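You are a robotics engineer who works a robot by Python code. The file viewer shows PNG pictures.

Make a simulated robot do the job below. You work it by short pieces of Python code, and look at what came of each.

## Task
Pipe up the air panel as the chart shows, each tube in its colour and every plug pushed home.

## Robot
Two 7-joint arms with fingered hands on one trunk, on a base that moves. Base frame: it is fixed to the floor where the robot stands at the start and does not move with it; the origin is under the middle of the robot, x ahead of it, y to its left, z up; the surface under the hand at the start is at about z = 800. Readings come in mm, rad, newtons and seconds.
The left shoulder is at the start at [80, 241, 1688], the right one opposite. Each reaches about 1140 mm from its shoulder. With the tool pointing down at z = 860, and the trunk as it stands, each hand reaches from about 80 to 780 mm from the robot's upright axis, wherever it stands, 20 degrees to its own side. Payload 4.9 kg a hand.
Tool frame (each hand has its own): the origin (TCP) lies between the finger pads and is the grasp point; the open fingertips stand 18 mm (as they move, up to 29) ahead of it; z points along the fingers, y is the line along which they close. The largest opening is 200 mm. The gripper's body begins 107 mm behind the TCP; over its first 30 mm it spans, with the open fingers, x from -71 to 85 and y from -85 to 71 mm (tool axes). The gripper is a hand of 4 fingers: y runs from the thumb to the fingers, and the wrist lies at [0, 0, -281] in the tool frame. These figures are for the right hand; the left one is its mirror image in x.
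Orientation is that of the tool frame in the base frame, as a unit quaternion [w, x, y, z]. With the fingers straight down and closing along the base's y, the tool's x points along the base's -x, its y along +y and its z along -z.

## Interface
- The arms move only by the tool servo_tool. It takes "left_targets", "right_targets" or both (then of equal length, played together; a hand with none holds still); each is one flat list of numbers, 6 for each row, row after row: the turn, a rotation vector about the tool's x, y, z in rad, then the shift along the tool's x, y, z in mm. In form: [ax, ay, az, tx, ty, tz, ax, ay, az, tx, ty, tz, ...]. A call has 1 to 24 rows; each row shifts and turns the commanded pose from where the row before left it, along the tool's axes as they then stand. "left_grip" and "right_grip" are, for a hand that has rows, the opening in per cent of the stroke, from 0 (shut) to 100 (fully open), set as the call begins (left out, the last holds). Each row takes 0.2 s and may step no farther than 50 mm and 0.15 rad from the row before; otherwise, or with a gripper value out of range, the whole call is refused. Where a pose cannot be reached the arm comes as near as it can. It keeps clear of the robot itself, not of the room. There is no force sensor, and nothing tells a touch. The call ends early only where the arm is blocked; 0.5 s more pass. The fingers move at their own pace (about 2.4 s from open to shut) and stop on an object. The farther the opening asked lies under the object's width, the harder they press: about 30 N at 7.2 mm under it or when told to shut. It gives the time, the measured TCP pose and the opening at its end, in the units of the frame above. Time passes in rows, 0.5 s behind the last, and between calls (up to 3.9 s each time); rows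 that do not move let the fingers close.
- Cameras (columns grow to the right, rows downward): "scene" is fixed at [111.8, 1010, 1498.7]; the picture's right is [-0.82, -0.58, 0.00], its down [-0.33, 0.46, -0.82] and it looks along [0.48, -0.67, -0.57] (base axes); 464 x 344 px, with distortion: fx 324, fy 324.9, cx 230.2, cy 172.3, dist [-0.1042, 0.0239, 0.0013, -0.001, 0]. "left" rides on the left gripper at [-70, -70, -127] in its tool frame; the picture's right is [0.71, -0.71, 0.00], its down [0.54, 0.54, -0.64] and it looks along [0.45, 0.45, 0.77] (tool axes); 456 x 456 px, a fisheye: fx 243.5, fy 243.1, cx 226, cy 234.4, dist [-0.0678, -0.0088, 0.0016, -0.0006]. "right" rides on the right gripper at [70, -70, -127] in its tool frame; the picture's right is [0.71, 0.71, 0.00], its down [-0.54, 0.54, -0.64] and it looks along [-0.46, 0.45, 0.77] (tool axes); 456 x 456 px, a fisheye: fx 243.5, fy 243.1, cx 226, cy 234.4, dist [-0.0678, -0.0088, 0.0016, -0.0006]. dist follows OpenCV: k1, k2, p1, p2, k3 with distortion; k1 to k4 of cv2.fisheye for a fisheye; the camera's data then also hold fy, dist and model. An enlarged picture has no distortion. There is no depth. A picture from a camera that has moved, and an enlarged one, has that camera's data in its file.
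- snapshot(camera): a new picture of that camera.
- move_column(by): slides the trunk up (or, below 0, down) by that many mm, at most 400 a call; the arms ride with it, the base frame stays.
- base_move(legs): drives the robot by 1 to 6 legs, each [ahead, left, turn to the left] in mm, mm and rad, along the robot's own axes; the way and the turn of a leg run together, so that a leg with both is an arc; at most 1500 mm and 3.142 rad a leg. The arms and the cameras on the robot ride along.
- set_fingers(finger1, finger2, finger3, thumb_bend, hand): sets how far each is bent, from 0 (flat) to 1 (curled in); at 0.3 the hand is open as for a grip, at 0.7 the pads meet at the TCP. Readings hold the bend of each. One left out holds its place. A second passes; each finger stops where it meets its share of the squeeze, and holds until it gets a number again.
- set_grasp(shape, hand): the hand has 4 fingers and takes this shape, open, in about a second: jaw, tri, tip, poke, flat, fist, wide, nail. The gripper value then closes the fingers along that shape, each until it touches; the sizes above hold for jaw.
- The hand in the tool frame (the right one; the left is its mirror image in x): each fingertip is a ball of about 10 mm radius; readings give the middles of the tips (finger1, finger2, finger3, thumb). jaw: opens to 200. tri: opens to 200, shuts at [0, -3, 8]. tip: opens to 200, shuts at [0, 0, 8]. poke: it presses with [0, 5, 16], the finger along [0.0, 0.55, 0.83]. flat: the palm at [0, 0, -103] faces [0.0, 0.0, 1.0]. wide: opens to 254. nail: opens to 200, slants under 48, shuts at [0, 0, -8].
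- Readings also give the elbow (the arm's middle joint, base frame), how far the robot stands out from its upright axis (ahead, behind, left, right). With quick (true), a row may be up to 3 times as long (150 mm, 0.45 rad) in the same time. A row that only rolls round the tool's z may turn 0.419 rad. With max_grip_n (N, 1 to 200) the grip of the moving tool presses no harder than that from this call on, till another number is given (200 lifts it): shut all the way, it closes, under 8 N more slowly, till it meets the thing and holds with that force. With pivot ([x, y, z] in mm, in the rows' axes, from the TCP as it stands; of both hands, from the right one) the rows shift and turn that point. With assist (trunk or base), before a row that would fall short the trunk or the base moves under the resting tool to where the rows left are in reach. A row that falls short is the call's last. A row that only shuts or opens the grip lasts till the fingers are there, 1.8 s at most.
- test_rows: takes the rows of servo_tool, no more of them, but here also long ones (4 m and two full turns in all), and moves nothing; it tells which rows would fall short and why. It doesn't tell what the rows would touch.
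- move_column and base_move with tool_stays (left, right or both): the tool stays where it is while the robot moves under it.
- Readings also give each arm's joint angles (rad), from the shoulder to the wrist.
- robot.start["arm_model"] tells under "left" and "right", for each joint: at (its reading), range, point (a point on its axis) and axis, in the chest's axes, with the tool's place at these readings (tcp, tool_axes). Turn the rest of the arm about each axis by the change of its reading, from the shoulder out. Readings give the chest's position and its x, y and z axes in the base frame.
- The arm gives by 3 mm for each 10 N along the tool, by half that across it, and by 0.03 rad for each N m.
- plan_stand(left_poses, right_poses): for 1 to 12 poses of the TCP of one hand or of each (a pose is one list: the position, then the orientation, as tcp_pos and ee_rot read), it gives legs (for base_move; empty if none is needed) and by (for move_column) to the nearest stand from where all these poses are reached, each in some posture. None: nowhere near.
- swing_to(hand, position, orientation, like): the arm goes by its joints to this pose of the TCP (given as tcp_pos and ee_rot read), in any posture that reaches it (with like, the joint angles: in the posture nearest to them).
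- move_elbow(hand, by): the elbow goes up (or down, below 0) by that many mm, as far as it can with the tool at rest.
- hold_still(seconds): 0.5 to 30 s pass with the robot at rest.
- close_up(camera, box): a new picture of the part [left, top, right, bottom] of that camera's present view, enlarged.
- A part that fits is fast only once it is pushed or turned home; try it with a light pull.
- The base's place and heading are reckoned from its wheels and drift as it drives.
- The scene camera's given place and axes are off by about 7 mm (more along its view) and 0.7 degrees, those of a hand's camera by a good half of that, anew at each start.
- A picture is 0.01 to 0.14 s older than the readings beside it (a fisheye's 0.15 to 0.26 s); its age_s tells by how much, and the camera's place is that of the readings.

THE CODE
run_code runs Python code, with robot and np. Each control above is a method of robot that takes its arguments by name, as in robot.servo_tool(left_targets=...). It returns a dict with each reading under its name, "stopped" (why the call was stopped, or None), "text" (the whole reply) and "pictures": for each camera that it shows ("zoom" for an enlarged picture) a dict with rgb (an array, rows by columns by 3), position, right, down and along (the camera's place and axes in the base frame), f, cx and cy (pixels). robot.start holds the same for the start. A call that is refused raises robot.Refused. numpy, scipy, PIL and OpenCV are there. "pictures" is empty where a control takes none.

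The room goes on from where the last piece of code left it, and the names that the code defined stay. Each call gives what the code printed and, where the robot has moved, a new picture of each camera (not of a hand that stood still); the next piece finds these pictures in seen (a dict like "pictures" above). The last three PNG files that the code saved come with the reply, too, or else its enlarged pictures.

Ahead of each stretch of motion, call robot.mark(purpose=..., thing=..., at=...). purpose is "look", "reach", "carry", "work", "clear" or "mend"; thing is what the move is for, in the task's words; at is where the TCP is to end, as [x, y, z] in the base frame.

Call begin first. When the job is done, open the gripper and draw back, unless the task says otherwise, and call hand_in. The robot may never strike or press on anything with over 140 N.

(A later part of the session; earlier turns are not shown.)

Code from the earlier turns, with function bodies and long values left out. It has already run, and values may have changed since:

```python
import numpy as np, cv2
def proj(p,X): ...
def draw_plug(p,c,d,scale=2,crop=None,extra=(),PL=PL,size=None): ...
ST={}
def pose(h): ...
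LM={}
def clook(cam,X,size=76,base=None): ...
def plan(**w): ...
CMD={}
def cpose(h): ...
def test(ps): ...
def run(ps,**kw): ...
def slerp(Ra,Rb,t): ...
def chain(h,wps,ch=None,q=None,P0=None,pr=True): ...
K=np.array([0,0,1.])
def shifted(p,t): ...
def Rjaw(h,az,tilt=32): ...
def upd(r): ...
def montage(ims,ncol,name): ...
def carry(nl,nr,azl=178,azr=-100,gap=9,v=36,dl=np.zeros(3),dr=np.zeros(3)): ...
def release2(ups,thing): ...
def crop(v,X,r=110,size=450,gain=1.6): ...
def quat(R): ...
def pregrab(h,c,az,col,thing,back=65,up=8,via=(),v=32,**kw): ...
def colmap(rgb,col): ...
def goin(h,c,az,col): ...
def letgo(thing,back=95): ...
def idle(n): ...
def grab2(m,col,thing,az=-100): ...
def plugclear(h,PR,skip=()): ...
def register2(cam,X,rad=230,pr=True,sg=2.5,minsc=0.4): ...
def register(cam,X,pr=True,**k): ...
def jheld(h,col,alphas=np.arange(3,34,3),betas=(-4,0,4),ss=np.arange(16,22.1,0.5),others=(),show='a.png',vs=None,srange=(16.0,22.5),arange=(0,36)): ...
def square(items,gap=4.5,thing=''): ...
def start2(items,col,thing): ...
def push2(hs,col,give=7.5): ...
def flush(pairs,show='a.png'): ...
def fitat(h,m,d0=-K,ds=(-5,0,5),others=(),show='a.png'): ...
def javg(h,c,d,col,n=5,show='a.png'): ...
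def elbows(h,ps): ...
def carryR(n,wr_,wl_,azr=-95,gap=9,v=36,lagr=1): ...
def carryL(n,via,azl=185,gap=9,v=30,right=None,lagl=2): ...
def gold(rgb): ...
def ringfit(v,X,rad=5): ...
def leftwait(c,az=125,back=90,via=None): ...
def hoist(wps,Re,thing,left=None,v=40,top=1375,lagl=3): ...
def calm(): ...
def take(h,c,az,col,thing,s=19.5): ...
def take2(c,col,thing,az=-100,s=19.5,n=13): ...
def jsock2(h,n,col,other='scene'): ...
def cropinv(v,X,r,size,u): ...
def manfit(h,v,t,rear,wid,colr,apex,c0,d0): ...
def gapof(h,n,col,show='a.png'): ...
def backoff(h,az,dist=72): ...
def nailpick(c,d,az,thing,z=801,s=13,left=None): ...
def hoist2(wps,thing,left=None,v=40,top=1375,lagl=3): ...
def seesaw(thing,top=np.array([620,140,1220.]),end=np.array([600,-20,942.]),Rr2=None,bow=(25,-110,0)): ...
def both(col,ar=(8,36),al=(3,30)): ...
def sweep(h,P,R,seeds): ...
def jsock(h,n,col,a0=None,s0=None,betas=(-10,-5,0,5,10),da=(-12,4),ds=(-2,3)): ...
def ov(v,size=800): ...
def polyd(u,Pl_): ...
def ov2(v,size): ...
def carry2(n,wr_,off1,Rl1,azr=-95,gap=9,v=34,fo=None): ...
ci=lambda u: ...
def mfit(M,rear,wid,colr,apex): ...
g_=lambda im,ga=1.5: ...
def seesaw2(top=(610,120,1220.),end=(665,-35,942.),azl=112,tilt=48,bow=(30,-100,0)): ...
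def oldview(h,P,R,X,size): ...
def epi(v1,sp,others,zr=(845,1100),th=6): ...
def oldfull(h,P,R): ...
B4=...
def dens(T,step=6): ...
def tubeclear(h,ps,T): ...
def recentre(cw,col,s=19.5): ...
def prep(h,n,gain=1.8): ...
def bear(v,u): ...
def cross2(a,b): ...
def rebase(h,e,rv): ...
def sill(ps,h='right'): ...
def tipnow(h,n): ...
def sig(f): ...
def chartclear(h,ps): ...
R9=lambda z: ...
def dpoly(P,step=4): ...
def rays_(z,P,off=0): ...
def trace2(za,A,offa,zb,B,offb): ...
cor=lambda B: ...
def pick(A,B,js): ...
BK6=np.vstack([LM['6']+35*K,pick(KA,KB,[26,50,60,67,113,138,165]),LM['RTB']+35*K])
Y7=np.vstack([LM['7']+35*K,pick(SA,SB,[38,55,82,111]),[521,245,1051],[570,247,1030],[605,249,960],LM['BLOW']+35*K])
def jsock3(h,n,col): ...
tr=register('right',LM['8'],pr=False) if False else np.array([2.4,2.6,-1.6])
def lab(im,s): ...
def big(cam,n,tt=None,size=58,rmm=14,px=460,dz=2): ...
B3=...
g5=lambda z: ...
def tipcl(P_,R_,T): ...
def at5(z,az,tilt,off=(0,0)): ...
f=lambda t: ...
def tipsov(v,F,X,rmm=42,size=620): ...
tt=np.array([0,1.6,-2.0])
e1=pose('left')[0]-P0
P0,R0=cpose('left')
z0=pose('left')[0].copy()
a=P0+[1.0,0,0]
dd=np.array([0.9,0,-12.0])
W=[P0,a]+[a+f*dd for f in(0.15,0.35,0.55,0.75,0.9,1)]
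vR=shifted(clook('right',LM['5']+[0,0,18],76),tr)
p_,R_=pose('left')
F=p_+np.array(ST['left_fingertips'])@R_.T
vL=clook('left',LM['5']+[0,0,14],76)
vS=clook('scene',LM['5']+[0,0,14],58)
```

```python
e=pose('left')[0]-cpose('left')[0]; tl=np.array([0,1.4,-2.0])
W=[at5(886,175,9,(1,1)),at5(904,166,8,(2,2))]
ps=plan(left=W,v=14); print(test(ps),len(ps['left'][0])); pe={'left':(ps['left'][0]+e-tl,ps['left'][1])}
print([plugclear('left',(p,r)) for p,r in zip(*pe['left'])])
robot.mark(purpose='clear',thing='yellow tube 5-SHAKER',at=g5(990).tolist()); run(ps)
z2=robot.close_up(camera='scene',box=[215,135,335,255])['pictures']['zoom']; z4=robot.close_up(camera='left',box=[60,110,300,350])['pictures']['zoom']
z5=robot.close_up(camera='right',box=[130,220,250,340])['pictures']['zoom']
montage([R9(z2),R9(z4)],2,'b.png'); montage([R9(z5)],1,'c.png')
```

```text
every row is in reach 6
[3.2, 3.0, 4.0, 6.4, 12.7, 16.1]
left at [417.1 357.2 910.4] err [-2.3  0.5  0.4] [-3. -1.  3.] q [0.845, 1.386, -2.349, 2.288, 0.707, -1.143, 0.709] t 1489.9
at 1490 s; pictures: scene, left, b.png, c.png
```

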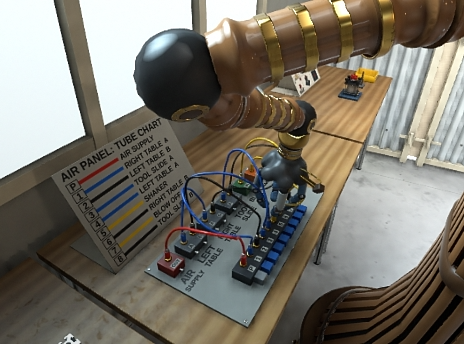

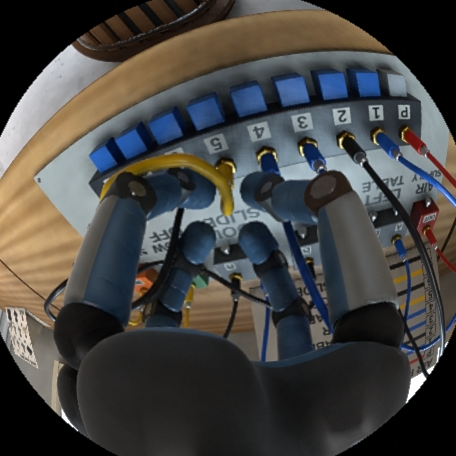

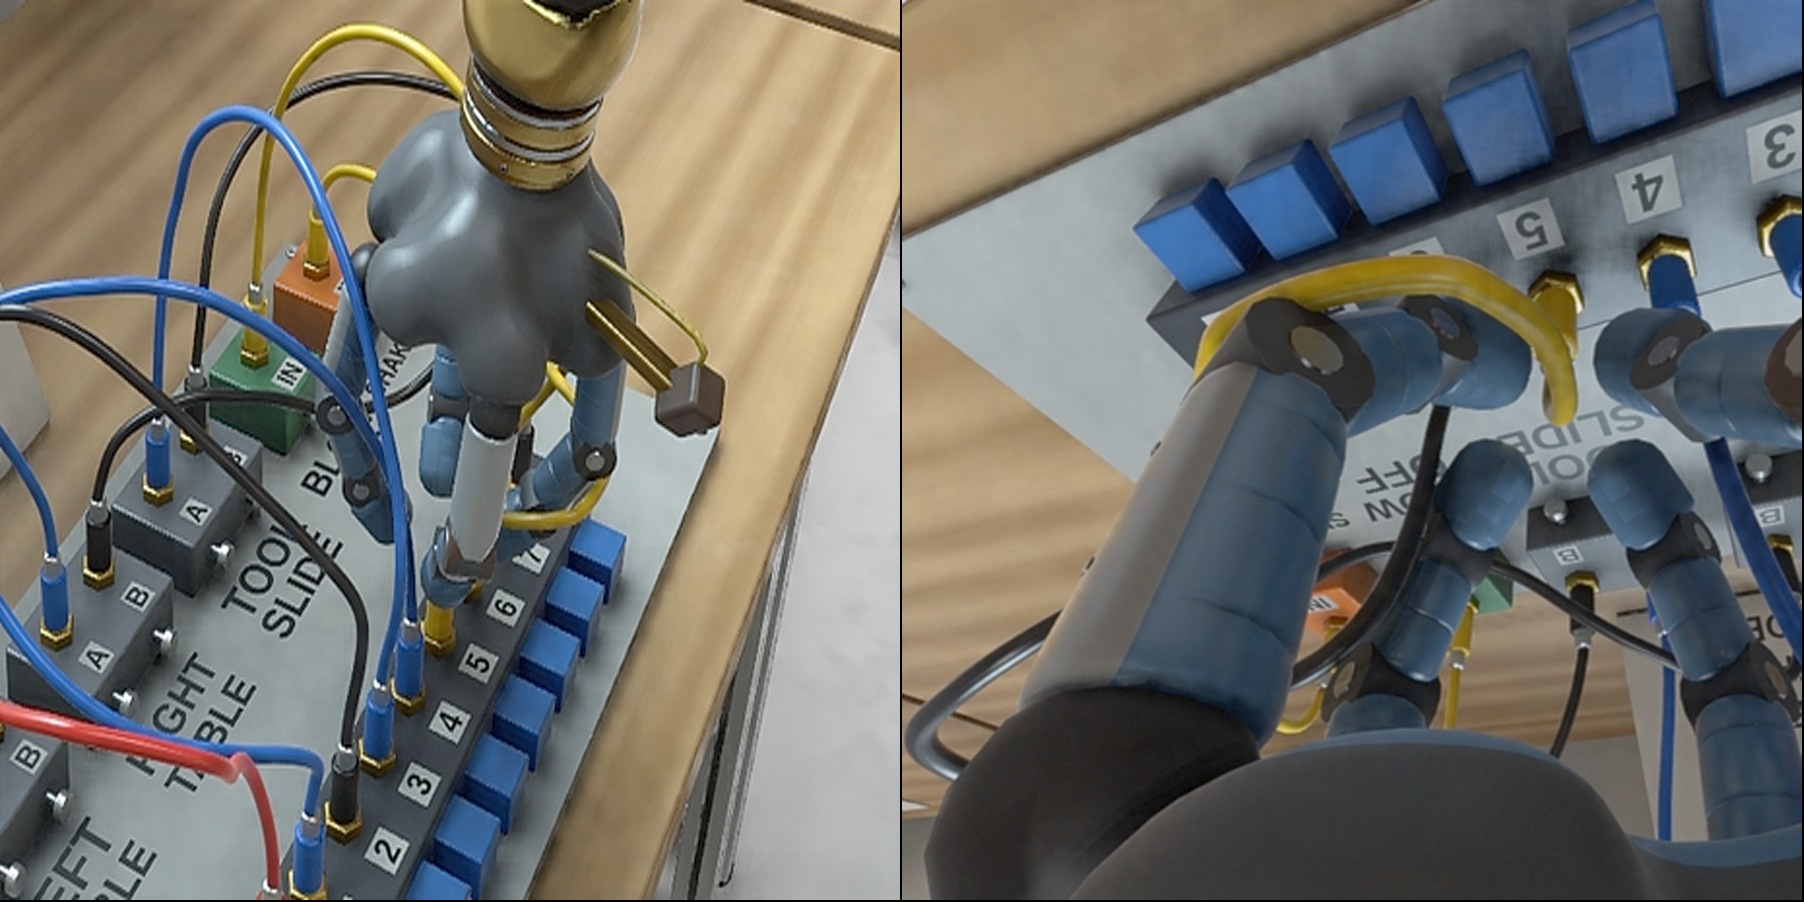

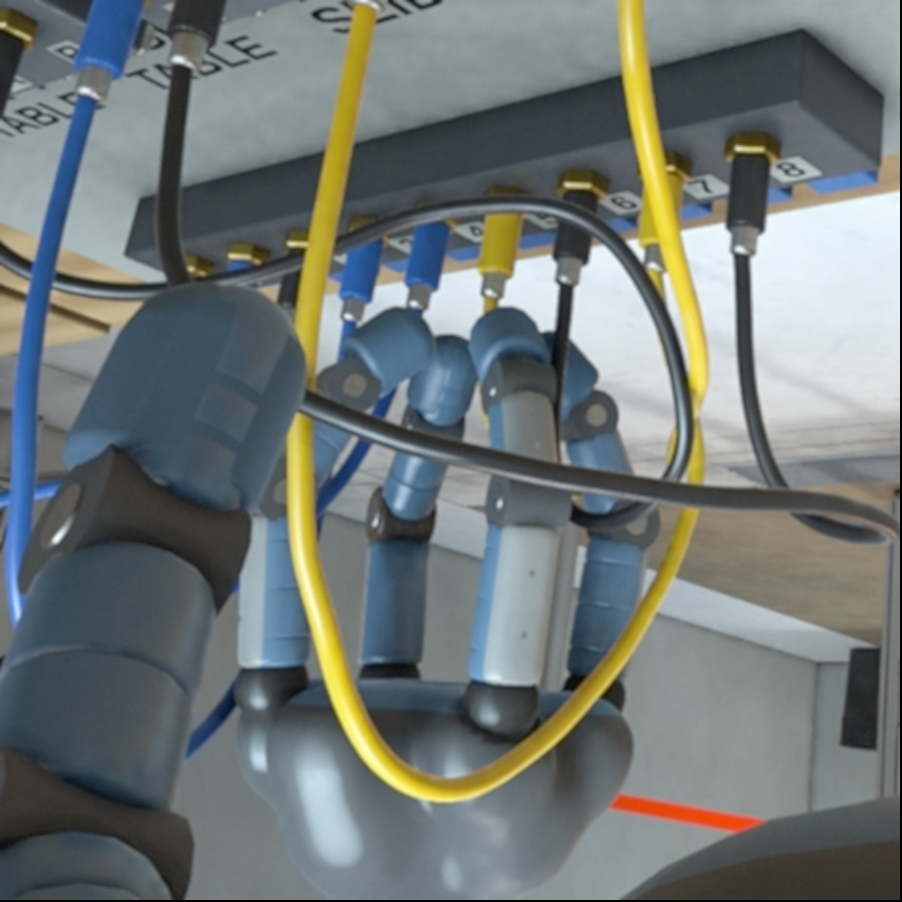

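```python
ims=[]
for n in('P','1','2','3'):
    v=shifted(clook('left',LM[n]+[0,0,10],76),np.array([0.3,0.8,-3])); 
    s=np.linalg.norm(proj(v,LM[n]+[10,0,0])-proj(v,LM[n]))/10; ims.append(lab(crop(v,LM[n]+[0,0,10],r=int(26*s),size=470),n))
montage(ims,4,'a.png')
montage([big('right',n,tr,76) for n in ['P','1','2','6']],4,'b.png')
```

```text
at 1490 s; pictures: a.png, b.png
```

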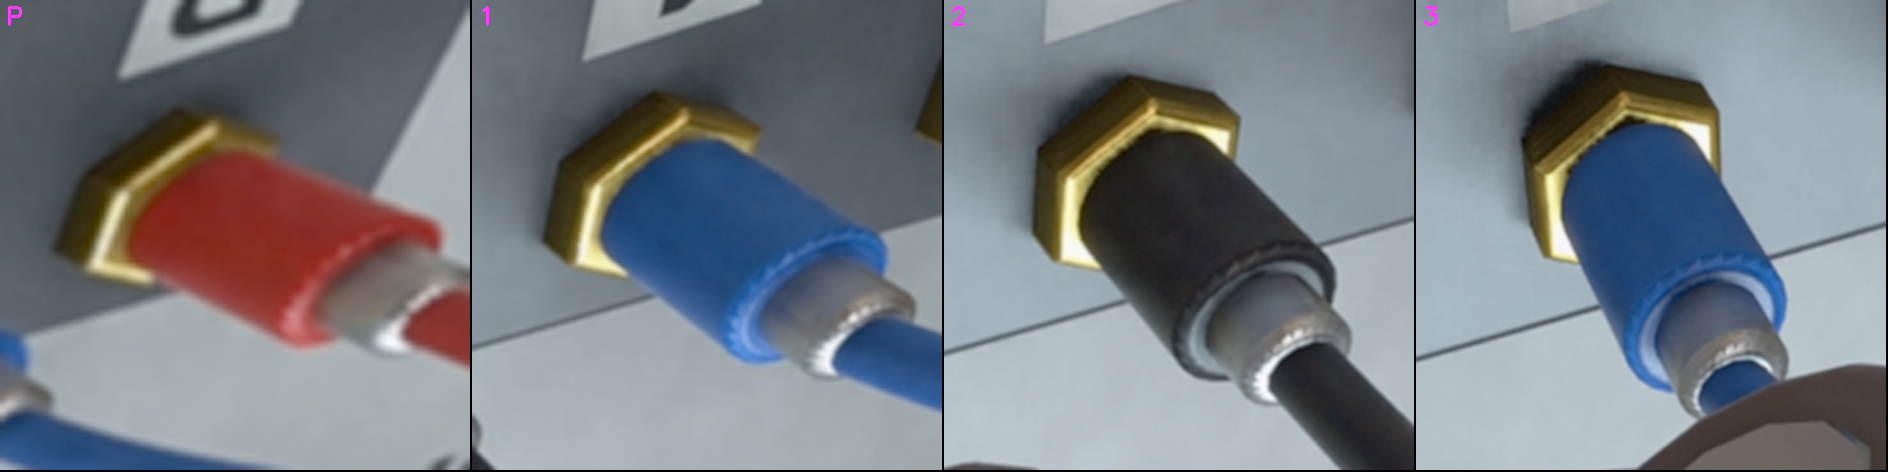

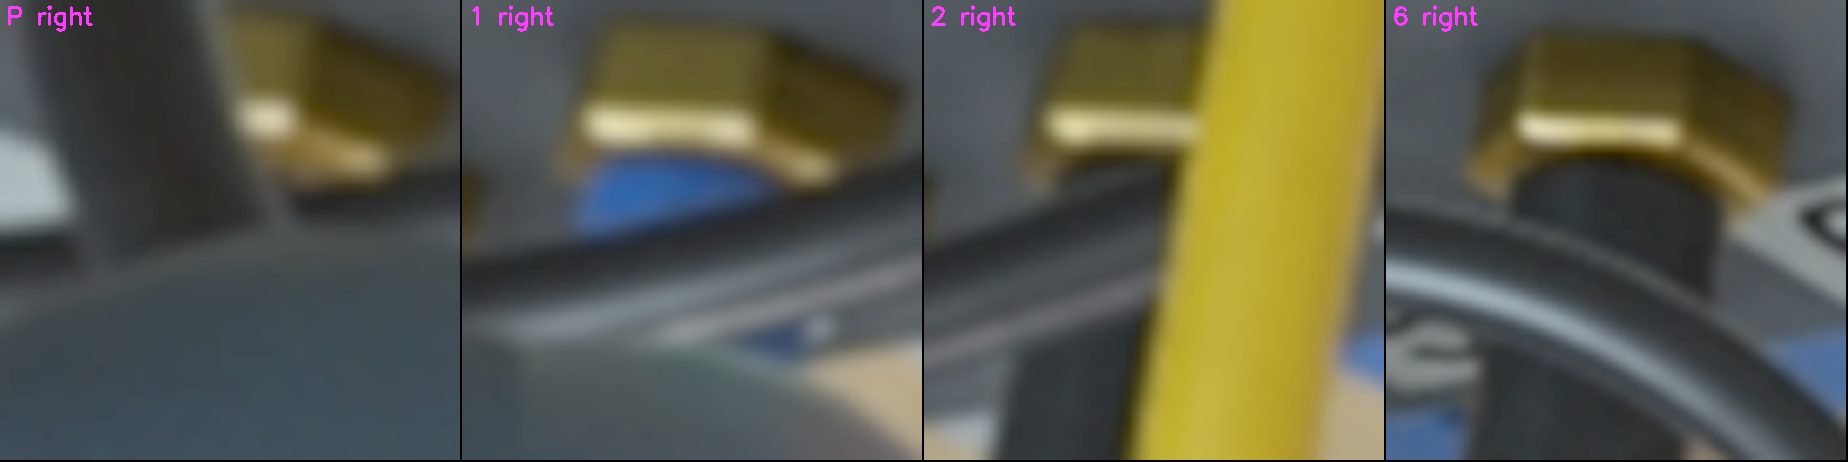

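```python
P0,R0=cpose('left'); pe={'left':(np.array([pose('left')[0]+[0,-1.4,2+z] for z in range(0,121,15)]),np.array([R0]*9))}
for nm,T in (('BK6',BK6),('B3',B3),('B4',B4),('Y7',Y7)): print(nm,tubeclear('left',pe,T))
eL=pose('left')[0]-cpose('left')[0]
robot.mark(purpose='clear',thing='yellow tube 5-SHAKER',at=(pose('left')[0]+[0,0,110]).tolist())
r=upd(robot.move_column(by=110)); print(r['stopped'],pose('left')[0],pose('right')[0],ST['chest position'])
for h in('left','right'): CMD[h]=type(CMD[h])((CMD[h][0]+[0,0,110],CMD[h][1])); print(h,(pose(h)[0]-cpose(h)[0]).round(1))
z2=robot.close_up(camera='scene',box=[155,185,285,315])['pictures']['zoom']; z4=robot.close_up(camera='left',box=[270,60,450,240])['pictures']['zoom']
montage([R9(z2),R9(z4)],2,'b.png')
```

```text
BK6 [1, 5, 9, 14, 21, 28, 38, 50, 63]
B3 [-9, -11, -10, -9, -7, -12, -8, -2, 7]
B4 [3, 7, 10, 15, 21, 28, 34, 41, 51]
Y7 [32, 31, 30, 30, 33, 37, 44, 51, 58]
None [ 417.9  356.6 1019.4] [ 732.6   67.6 1098.4] [-3.8, 189.3, 1599.8]
left [-1.5 -0.1 -0.6]
right [-2.4 -2.4 -6.6]
at 1492 s; pictures: scene, right, left, b.png
```

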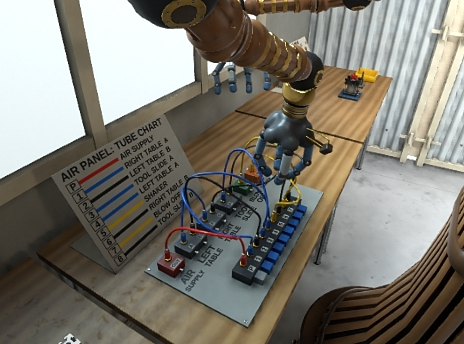

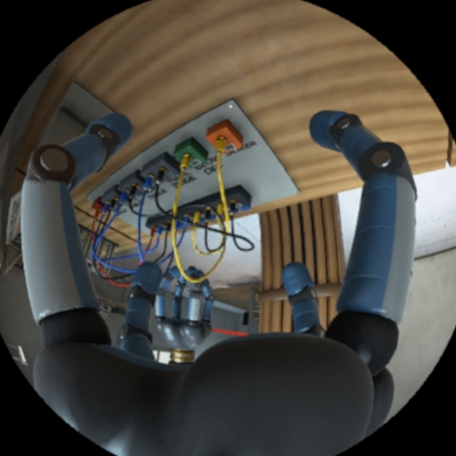

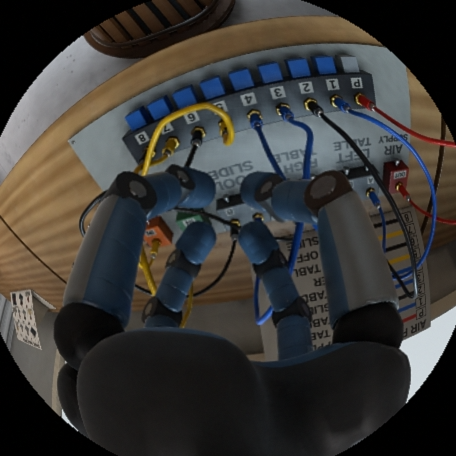

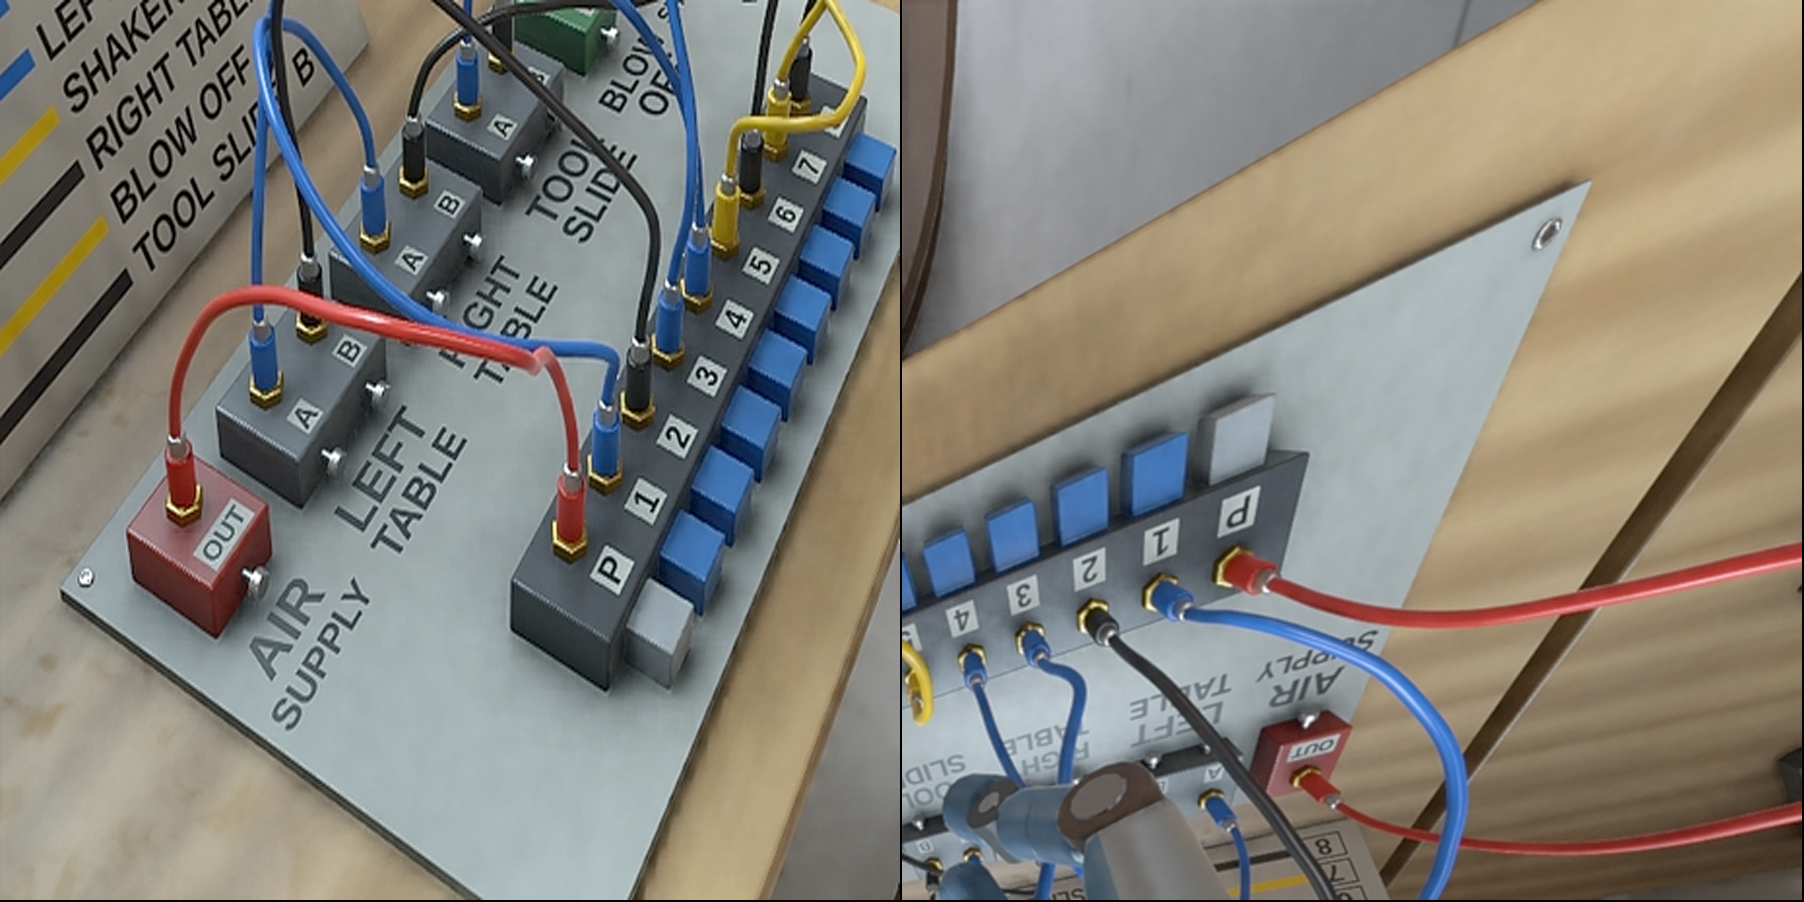

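```python
du=np.array([570,470])-proj(z2,LM['P']+34.5*K)*[900/464,900/348]; print(du)
z4s=shifted(z4,np.array([0.3,1.2,-1.5]))
def tr_(A,B):
    Xa,D=trace2(z4s,A,902,z2,[tuple(np.array(b)-du) for b in B],0); print()
    for i in range(len(A)):
        js=[j for j in range(D.shape[1]) if D[i,j]<6 and D[i,j]<=D[i,max(0,j-1)] and D[i,j]<=D[i,min(D.shape[1]-1,j+1)]]
        print('  ',A[i],[(j,Xa[i,j].round().astype(int).tolist(),float(round(D[i,j],1))) for j in js])
tr_([(1300,593),(1360,612),(1430,619),(1500,614),(1600,597),(1700,576),(1790,555)],[(572,470),(570,420),(558,380),(543,354),(535,364),(480,345),(400,327),(320,305),(260,293),(215,312),(185,360),(176,435)])
tr_([(1210,612),(1270,620),(1340,646),(1400,688),(1445,745),(1460,800),(1448,860)],[(606,405),(612,370),(603,352),(560,345),(500,345),(440,322),(380,280),(320,210),(280,140),(262,60),(270,22)])
tr_([(1130,645),(1180,690),(1230,750),(1280,820),(1325,895)],[(640,345),(650,290),(654,235),(640,185),(590,130),(520,65),(445,0)])
ims=[]
for n in ['P','1','2','3','4','5','6','7','8','AIR','LTA','LTB','RTA','RTB','TSA','TSB','BLOW','SHK']:
    ims.append(big('right',n,tr+[0,0,1],76,rmm=17,px=320,dz=5))
montage(ims,6,'c.png')
```

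```text
[-6.15781699  8.00766715]

   (1300, 593) [(10, [399, 544, 901], 0.0)]
   (1360, 612) [(22, [401, 551, 930], 0.2)]
   (1430, 619) [(28, [401, 562, 950], 0.0)]
   (1500, 614) [(32, [399, 573, 962], 0.0)]
   (1600, 597) [(35, [394, 587, 974], 0.6)]
   (1700, 576) [(35, [388, 596, 985], 0.5)]
   (1790, 555) [(34, [383, 601, 994], 0.6)]

   (1210, 612) [(7, [399, 507, 897], 0.1)]
   (1270, 620) [(15, [399, 520, 922], 0.3)]
   (1340, 646) [(27, [411, 544, 937], 0.6)]
   (1400, 688) [(43, [430, 568, 948], 0.2)]
   (1445, 745) [(61, [453, 586, 964], 0.4)]
   (1460, 800) [(77, [476, 595, 978], 0.5)]
   (1448, 860) [(96, [502, 597, 990], 0.1)]

   (1130, 645) [(13, [401, 467, 907], 0.1)]
   (1180, 690) [(36, [404, 472, 955], 0.1)]
   (1230, 750) [(53, [420, 483, 981], 0.2)]
   (1280, 820) [(71, [441, 497, 1004], 0.1)]
   (1325, 895) [(91, [466, 511, 1025], 0.4)]
at 1492 s; pictures: c.png
```

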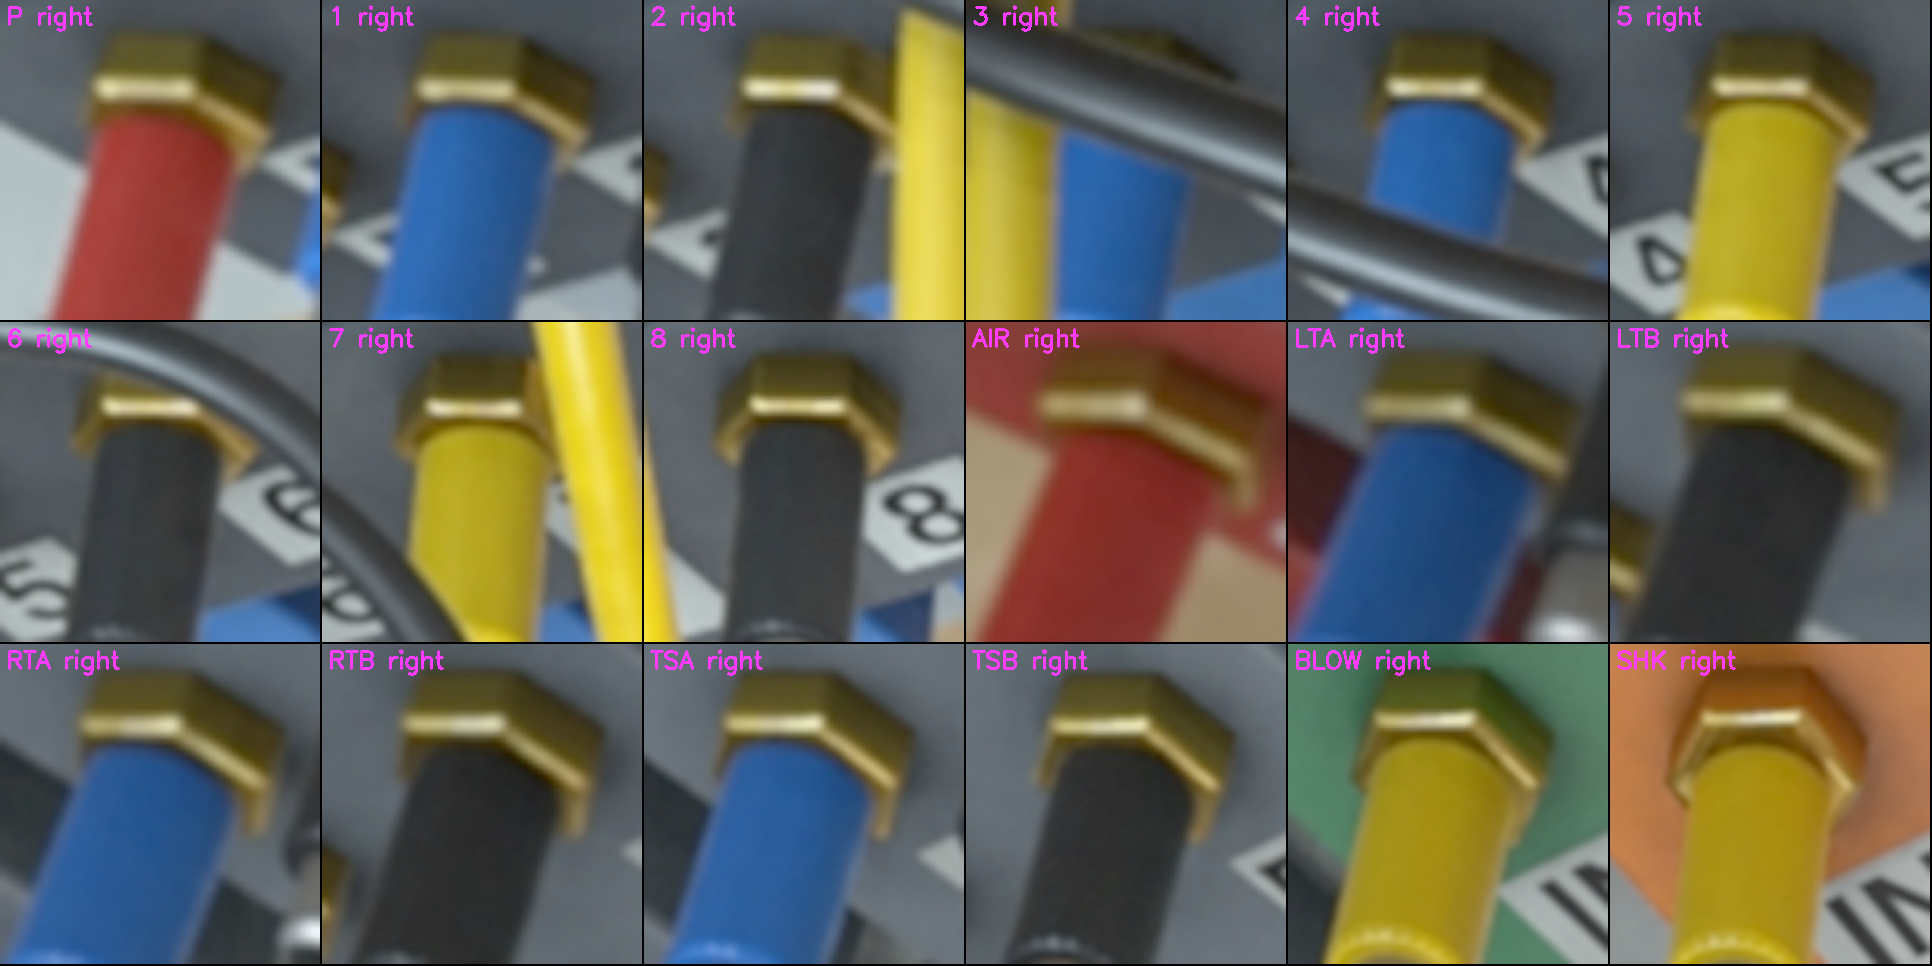

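```python
RED=np.array([[399,542,879],[399,544,901],[401,551,930],[401,562,950],[399,573,962],[396,590,975],[402,620,985],[440,665,985],[500,685,965],[555,660,925],[568,643,879]],float)
B1=np.array([[403,505,879],[399,507,897],[399,520,922],[411,544,937],[430,568,948],[453,586,964],[476,595,978],[502,597,990]],float)
BK2=np.array([[406,467,879],[401,467,907],[404,472,955],[420,483,981],[441,497,1004],[466,511,1025],[510,530,1035]],float)
for az in(190,195,200,205,210):
  for off in((0,0),(-4,0),(-4,4),(-8,3),(0,4)):
    R=Rjaw('left',az,14); zs=np.arange(1000,880,-4)
    Ps=[np.r_[LM['P'][:2]+off,z]-R@np.array([0,0,8.]) for z in zs]
    print(az,off,[int(min(tipcl(p,R,T) for p in Ps)) for T in(RED,B1)],end=' | ')
  Pf=np.r_[LM['P'][:2],864]-R@np.array([0,0,8.]); print('final',plugclear('left',(Pf,R),skip=('P',)),[tubeclear('left',{'left':([Pf],[R])},T)[0] for T in(RED,B1,BK2)])
RP=Rjaw('left',200,14); Pl,Rl=cpose('left'); gP=lambda z:np.r_[LM['P'][:2],z]-RP@np.array([0,0,8.])
W=[(np.array([372,395,1024.]),slerp(Rl,RP,0.3)),(np.array([362,475,1022.]),slerp(Rl,RP,0.7)),(gP(1003)+[-10,3,0],RP)]
ps=plan(left=W,v=32); print(test(ps)); chain('left',W+[(gP(864),RP)])
for nm,T in (('B3',B3),('B4',B4),('BK2',BK2),('B1',B1),('RED',RED)): print(nm,tubeclear('left',ps,T))
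```

```text
190 (0, 0) [0, -2] | 190 (-4, 0) [-3, 0] | 190 (-4, 4) [-3, -1] | 190 (-8, 3) [-7, -5] | 190 (0, 4) [0, 0] | final 5.1 [-4, 11, 5]
195 (0, 0) [-1, 0] | 195 (-4, 0) [-5, 0] | 195 (-4, 4) [-4, -1] | 195 (-8, 3) [-8, -4] | 195 (0, 4) [0, 0] | final 2.8 [-7, 10, 6]
200 (0, 0) [-3, -2] | 200 (-4, 0) [-6, 0] | 200 (-4, 4) [-6, -1] | 200 (-8, 3) [-10, -4] | 200 (0, 4) [-2, -2] | final 0.6 [-9, 7, 4]
205 (0, 0) [-5, -4] | 205 (-4, 0) [-9, 0] | 205 (-4, 4) [-7, -1] | 205 (-8, 3) [-10, -4] | 205 (0, 4) [-4, -4] | final -2.1 [-9, 4, 2]
210 (0, 0) [-7, -6] | 210 (-4, 0) [-11, -2] | 210 (-4, 4) [-9, -2] | 210 (-8, 3) [-9, -5] | 210 (0, 4) [-6, -6] | final -5.0 [-9, 1, 1]
every row is in reach
left [ 372.  395. 1024.] q [ 1.02  1.33 -2.42  2.39  0.56 -1.25  0.83] worst 0.0 marg 0.14 elbow [ 318.  778. 1464.] wrist [ 324.  396. 1301.]
left [ 362.  475. 1022.] q [ 1.26  1.35 -2.49  2.41  0.47 -1.23  0.9 ] worst 0.0 marg 0.08 elbow [ 227.  830. 1473.] wrist [ 304.  463. 1296.]
left [ 388.  545. 1011.] q [ 1.39  1.38 -2.46  2.33  0.49 -1.15  0.89] worst 0.0 marg 0.09 elbow [ 172.  851. 1485.] wrist [ 324.  522. 1283.]
left [398. 542. 872.] q [ 1.39  1.14 -2.55  2.    0.35 -1.03  0.83] worst 0.0 marg 0.02 elbow [ 163.  811. 1383.] wrist [ 334.  519. 1144.]
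B3 [-2, 8, 20, 30, 34, 51, 71, 84, 88]
B4 [41, 39, 42, 46, 48, 56, 64, 68, 70]
BK2 [89, 87, 76, 58, 43, 40, 30, 27, 26]
B1 [151, 145, 135, 118, 99, 85, 71, 60, 53]
RED [169, 166, 156, 133, 105, 79, 55, 34, 25]
at 1492 s; pictures: scene
```

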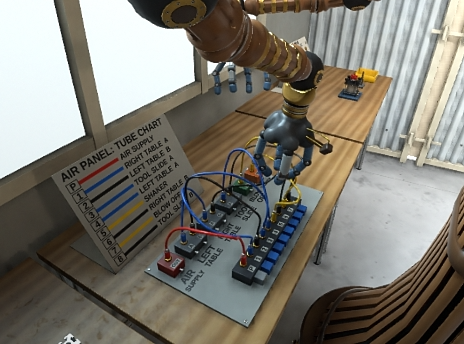

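```python
RP=Rjaw('left',195,13); gP=lambda z:np.r_[LM['P'][:2],z]-RP@np.array([0,0,8.])
W=[(np.array([368,392,1024.]),slerp(Rl,RP,0.3)),(np.array([356,475,1024.]),slerp(Rl,RP,0.7)),(gP(1005)+[-6,5,0],RP)]
ps=plan(left=W,v=32); t_=test(ps); print(t_); print(test(plan(left=W+[(gP(862),RP)],v=45)))
if t_.startswith('every'):
    robot.mark(purpose='mend',thing='red tube P-AIR SUPPLY: plug in P stands about 1 mm proud',at=gP(864).tolist()); run(ps,left_grip=24)
    z2=robot.close_up(camera='scene',box=[155,185,285,315])['pictures']['zoom']; z4=robot.close_up(camera='left',box=[170,90,400,320])['pictures']['zoom']
    montage([R9(z2),R9(z4)],2,'b.png'); print(ST['left_fingertips'],ST['left_elbow'])
```

```text
every row is in reach
every row is in reach
left at [ 390.1  547.5 1011.2] err [-1.5  0.5 -1.6] [-6. -0. -3.] q [1.344, 1.449, -2.484, 2.33, 0.504, -1.061, 0.869] t 1494.1
[[-33.1, -0.1, 7.6], [-0.6, 33.7, 8.4], [33.5, 0.3, 7.2], [0.8, -34.2, 7.7]] [193.0, 851.8, 1517.1]
at 1494 s; pictures: scene, left, b.png
```

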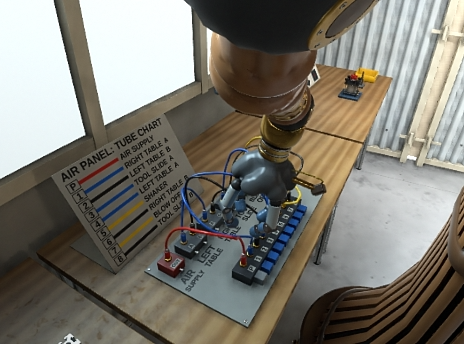

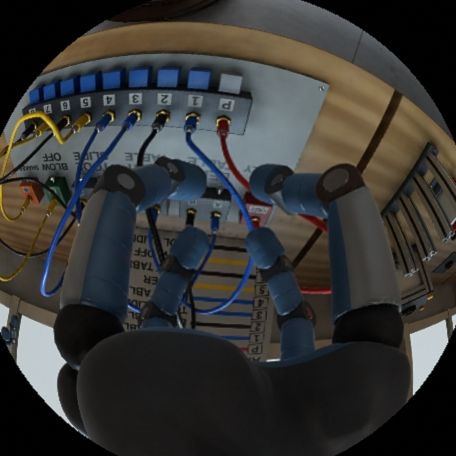

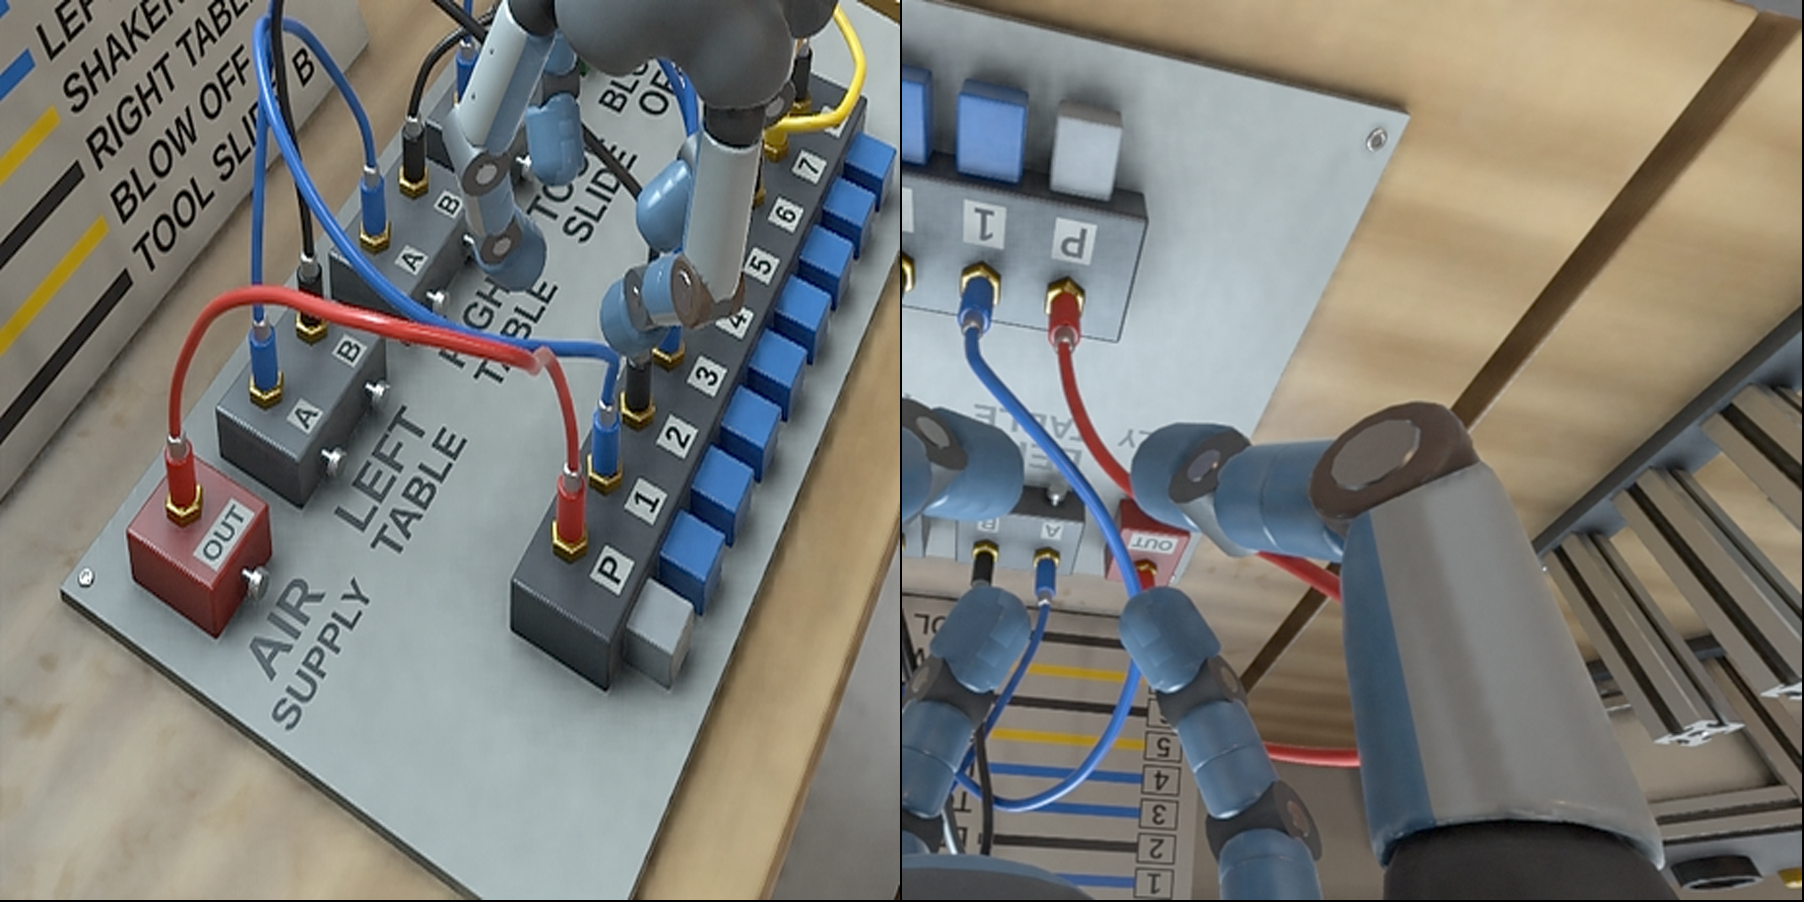

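```python
tl=np.array([0.5,1.5,-1.0]); ims=[]
for n in('2','1','P'):
    v=clook('left',LM[n]+[0,0,10],76); ims.append(g_(draw_plug(shifted(v,tl),LM[n],-K,3,24,size=600,extra=[LM[n]])))
montage(ims,3,'a.png')
z4s=shifted(z4,tl)
tr_([(1066,370),(1080,425),(1105,465),(1130,488),(1270,560),(1335,585)],[(572,470),(570,420),(558,380),(543,354),(535,364),(480,345),(400,327),(320,305),(260,293),(215,312),(185,360),(176,435)])
tr_([(972,355),(995,395),(1040,438),(1085,490),(1120,545),(1134,585),(1130,690),(1080,770)],[(606,405),(612,370),(603,352),(560,345),(500,345),(440,322),(380,280),(320,210),(280,140),(262,60),(270,22)])
```

```text
(1066, 370) [(7, [398, 545, 897], 0.2)]
   (1080, 425) [(20, [400, 552, 928], 0.1)]
   (1105, 465) [(26, [400, 561, 947], 0.7), (33, [404, 562, 942], 5.2)]
   (1130, 488) [(29, [398, 569, 959], 0.0), (33, [401, 570, 955], 1.4)]
   (1270, 560) [(31, [378, 602, 1000], 0.3), (35, [382, 605, 997], 0.5)]
   (1335, 585) [(30, [370, 613, 1014], 0.4), (33, [372, 615, 1012], 0.3)]

   (972, 355) [(9, [398, 509, 903], 0.4)]
   (995, 395) [(15, [400, 519, 921], 0.6)]
   (1040, 438) [(22, [404, 538, 935], 0.4)]
   (1085, 490) [(32, [413, 557, 947], 0.3)]
   (1120, 545) [(45, [429, 576, 956], 0.5)]
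   (1134, 585) [(54, [441, 585, 965], 0.5)]
   (1130, 690) [(86, [486, 598, 986], 0.4)]
   (1080, 770) [(119, [535, 589, 1005], 0.5)]
at 1494 s; pictures: a.png
```

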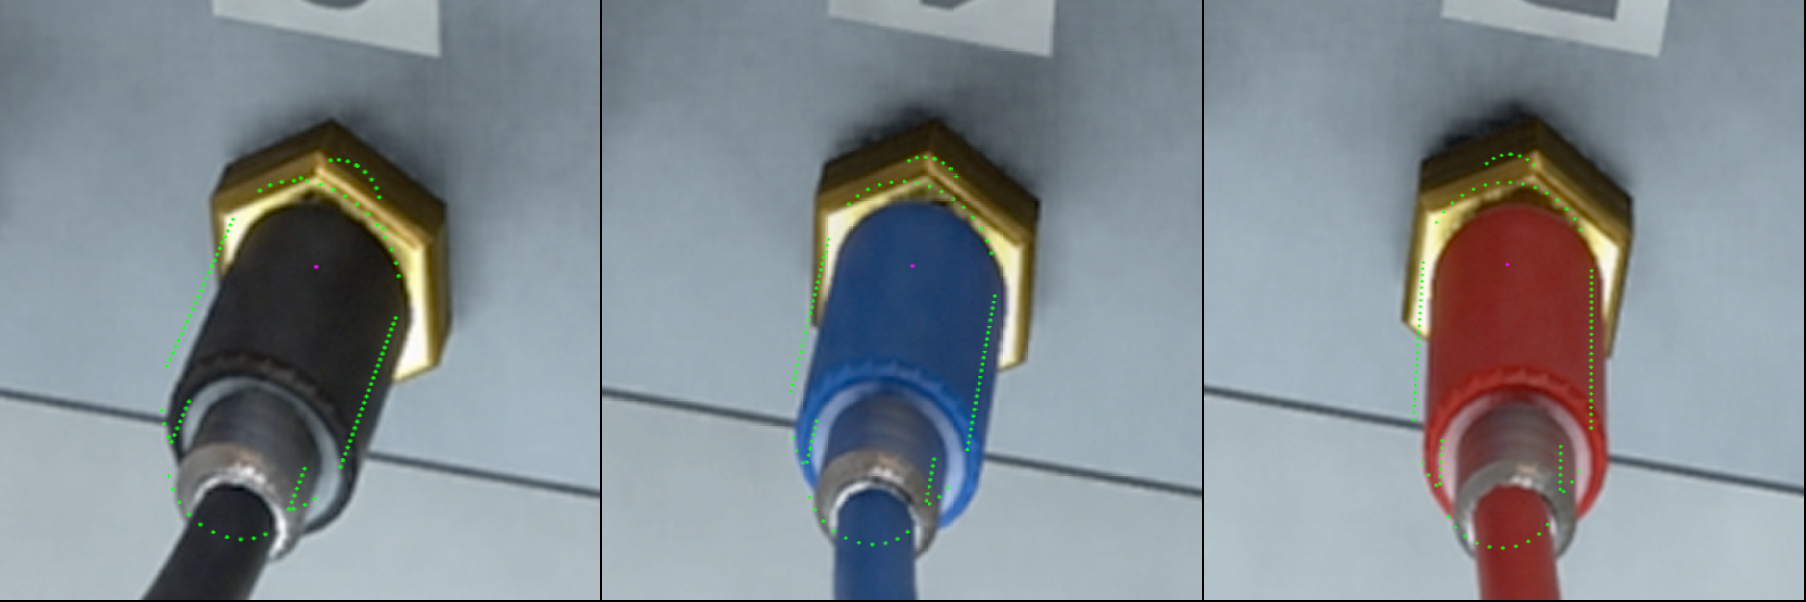

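```python
tl=np.array([2.0,2.6,-1.0])
RED=np.array([[399,542,879],[398,544,897],[399,551,928],[399,560,947],[397,568,959],[389,587,980],[377,602,1000],[369,613,1014]],float)
B1=np.array([[403,505,879],[398,508,903],[399,518,921],[403,537,935],[412,556,947],[428,575,956],[440,584,965],[485,597,986]],float)
e=pose('left')[0]-cpose('left')[0]
def atP(z,az,tilt,off=(0,0)):
    R=Rjaw('left',az,tilt); return np.r_[LM['P'][:2]+off,z]-R@np.array([0,0,8.])+tl-e,R
W=[atP(975,195,12,(-5,11)),atP(942,195,11,(-5,11)),atP(915,193,11,(-2,4)),atP(900,191,11,(-1,1))]
ps=plan(left=W,v=17); print(test(ps),len(ps['left'][0])); pe={'left':(ps['left'][0]+e-tl,ps['left'][1])}; ok=True
for nm,T in (('RED',RED),('B1',B1),('BK2',BK2)):
    tc=[int(tipcl(p,r,T)) for p,r in zip(*pe['left'])]; print(nm,tubeclear('left',pe,T),tc); ok&=min(tc)>=1
print([plugclear('left',(p,r)) for p,r in zip(*pe['left'])])
if ok:
    run(ps)
    z2=robot.close_up(camera='scene',box=[175,185,285,295])['pictures']['zoom']; z4=robot.close_up(camera='left',box=[130,120,350,340])['pictures']['zoom']
    montage([R9(z2),R9(z4)],2,'b.png')
```

```text
every row is in reach 9
RED [22, 16, 8, 4, 6, 12, 15, 17, 16] [23, 17, 9, 5, 7, 12, 15, 17, 17]
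B1 [45, 37, 22, 10, 2, 3, 1, 2, 2] [44, 36, 22, 11, 4, 6, 6, 7, 7]
BK2 [22, 18, 12, 5, 0, 0, -2, -3, -2] [25, 27, 32, 38, 46, 46, 42, 41, 41]
[115.4, 107.4, 92.6, 77.8, 63.1, 48.9, 33.8, 22.9, 18.0]
left at [398.3 545.9 908.3] err [-2.   0.6 -0.1] [-0. -1.  7.] q [1.346, 1.253, -2.532, 2.075, 0.466, -0.981, 0.7] t 1496.2
at 1496 s; pictures: scene, left, b.png
```

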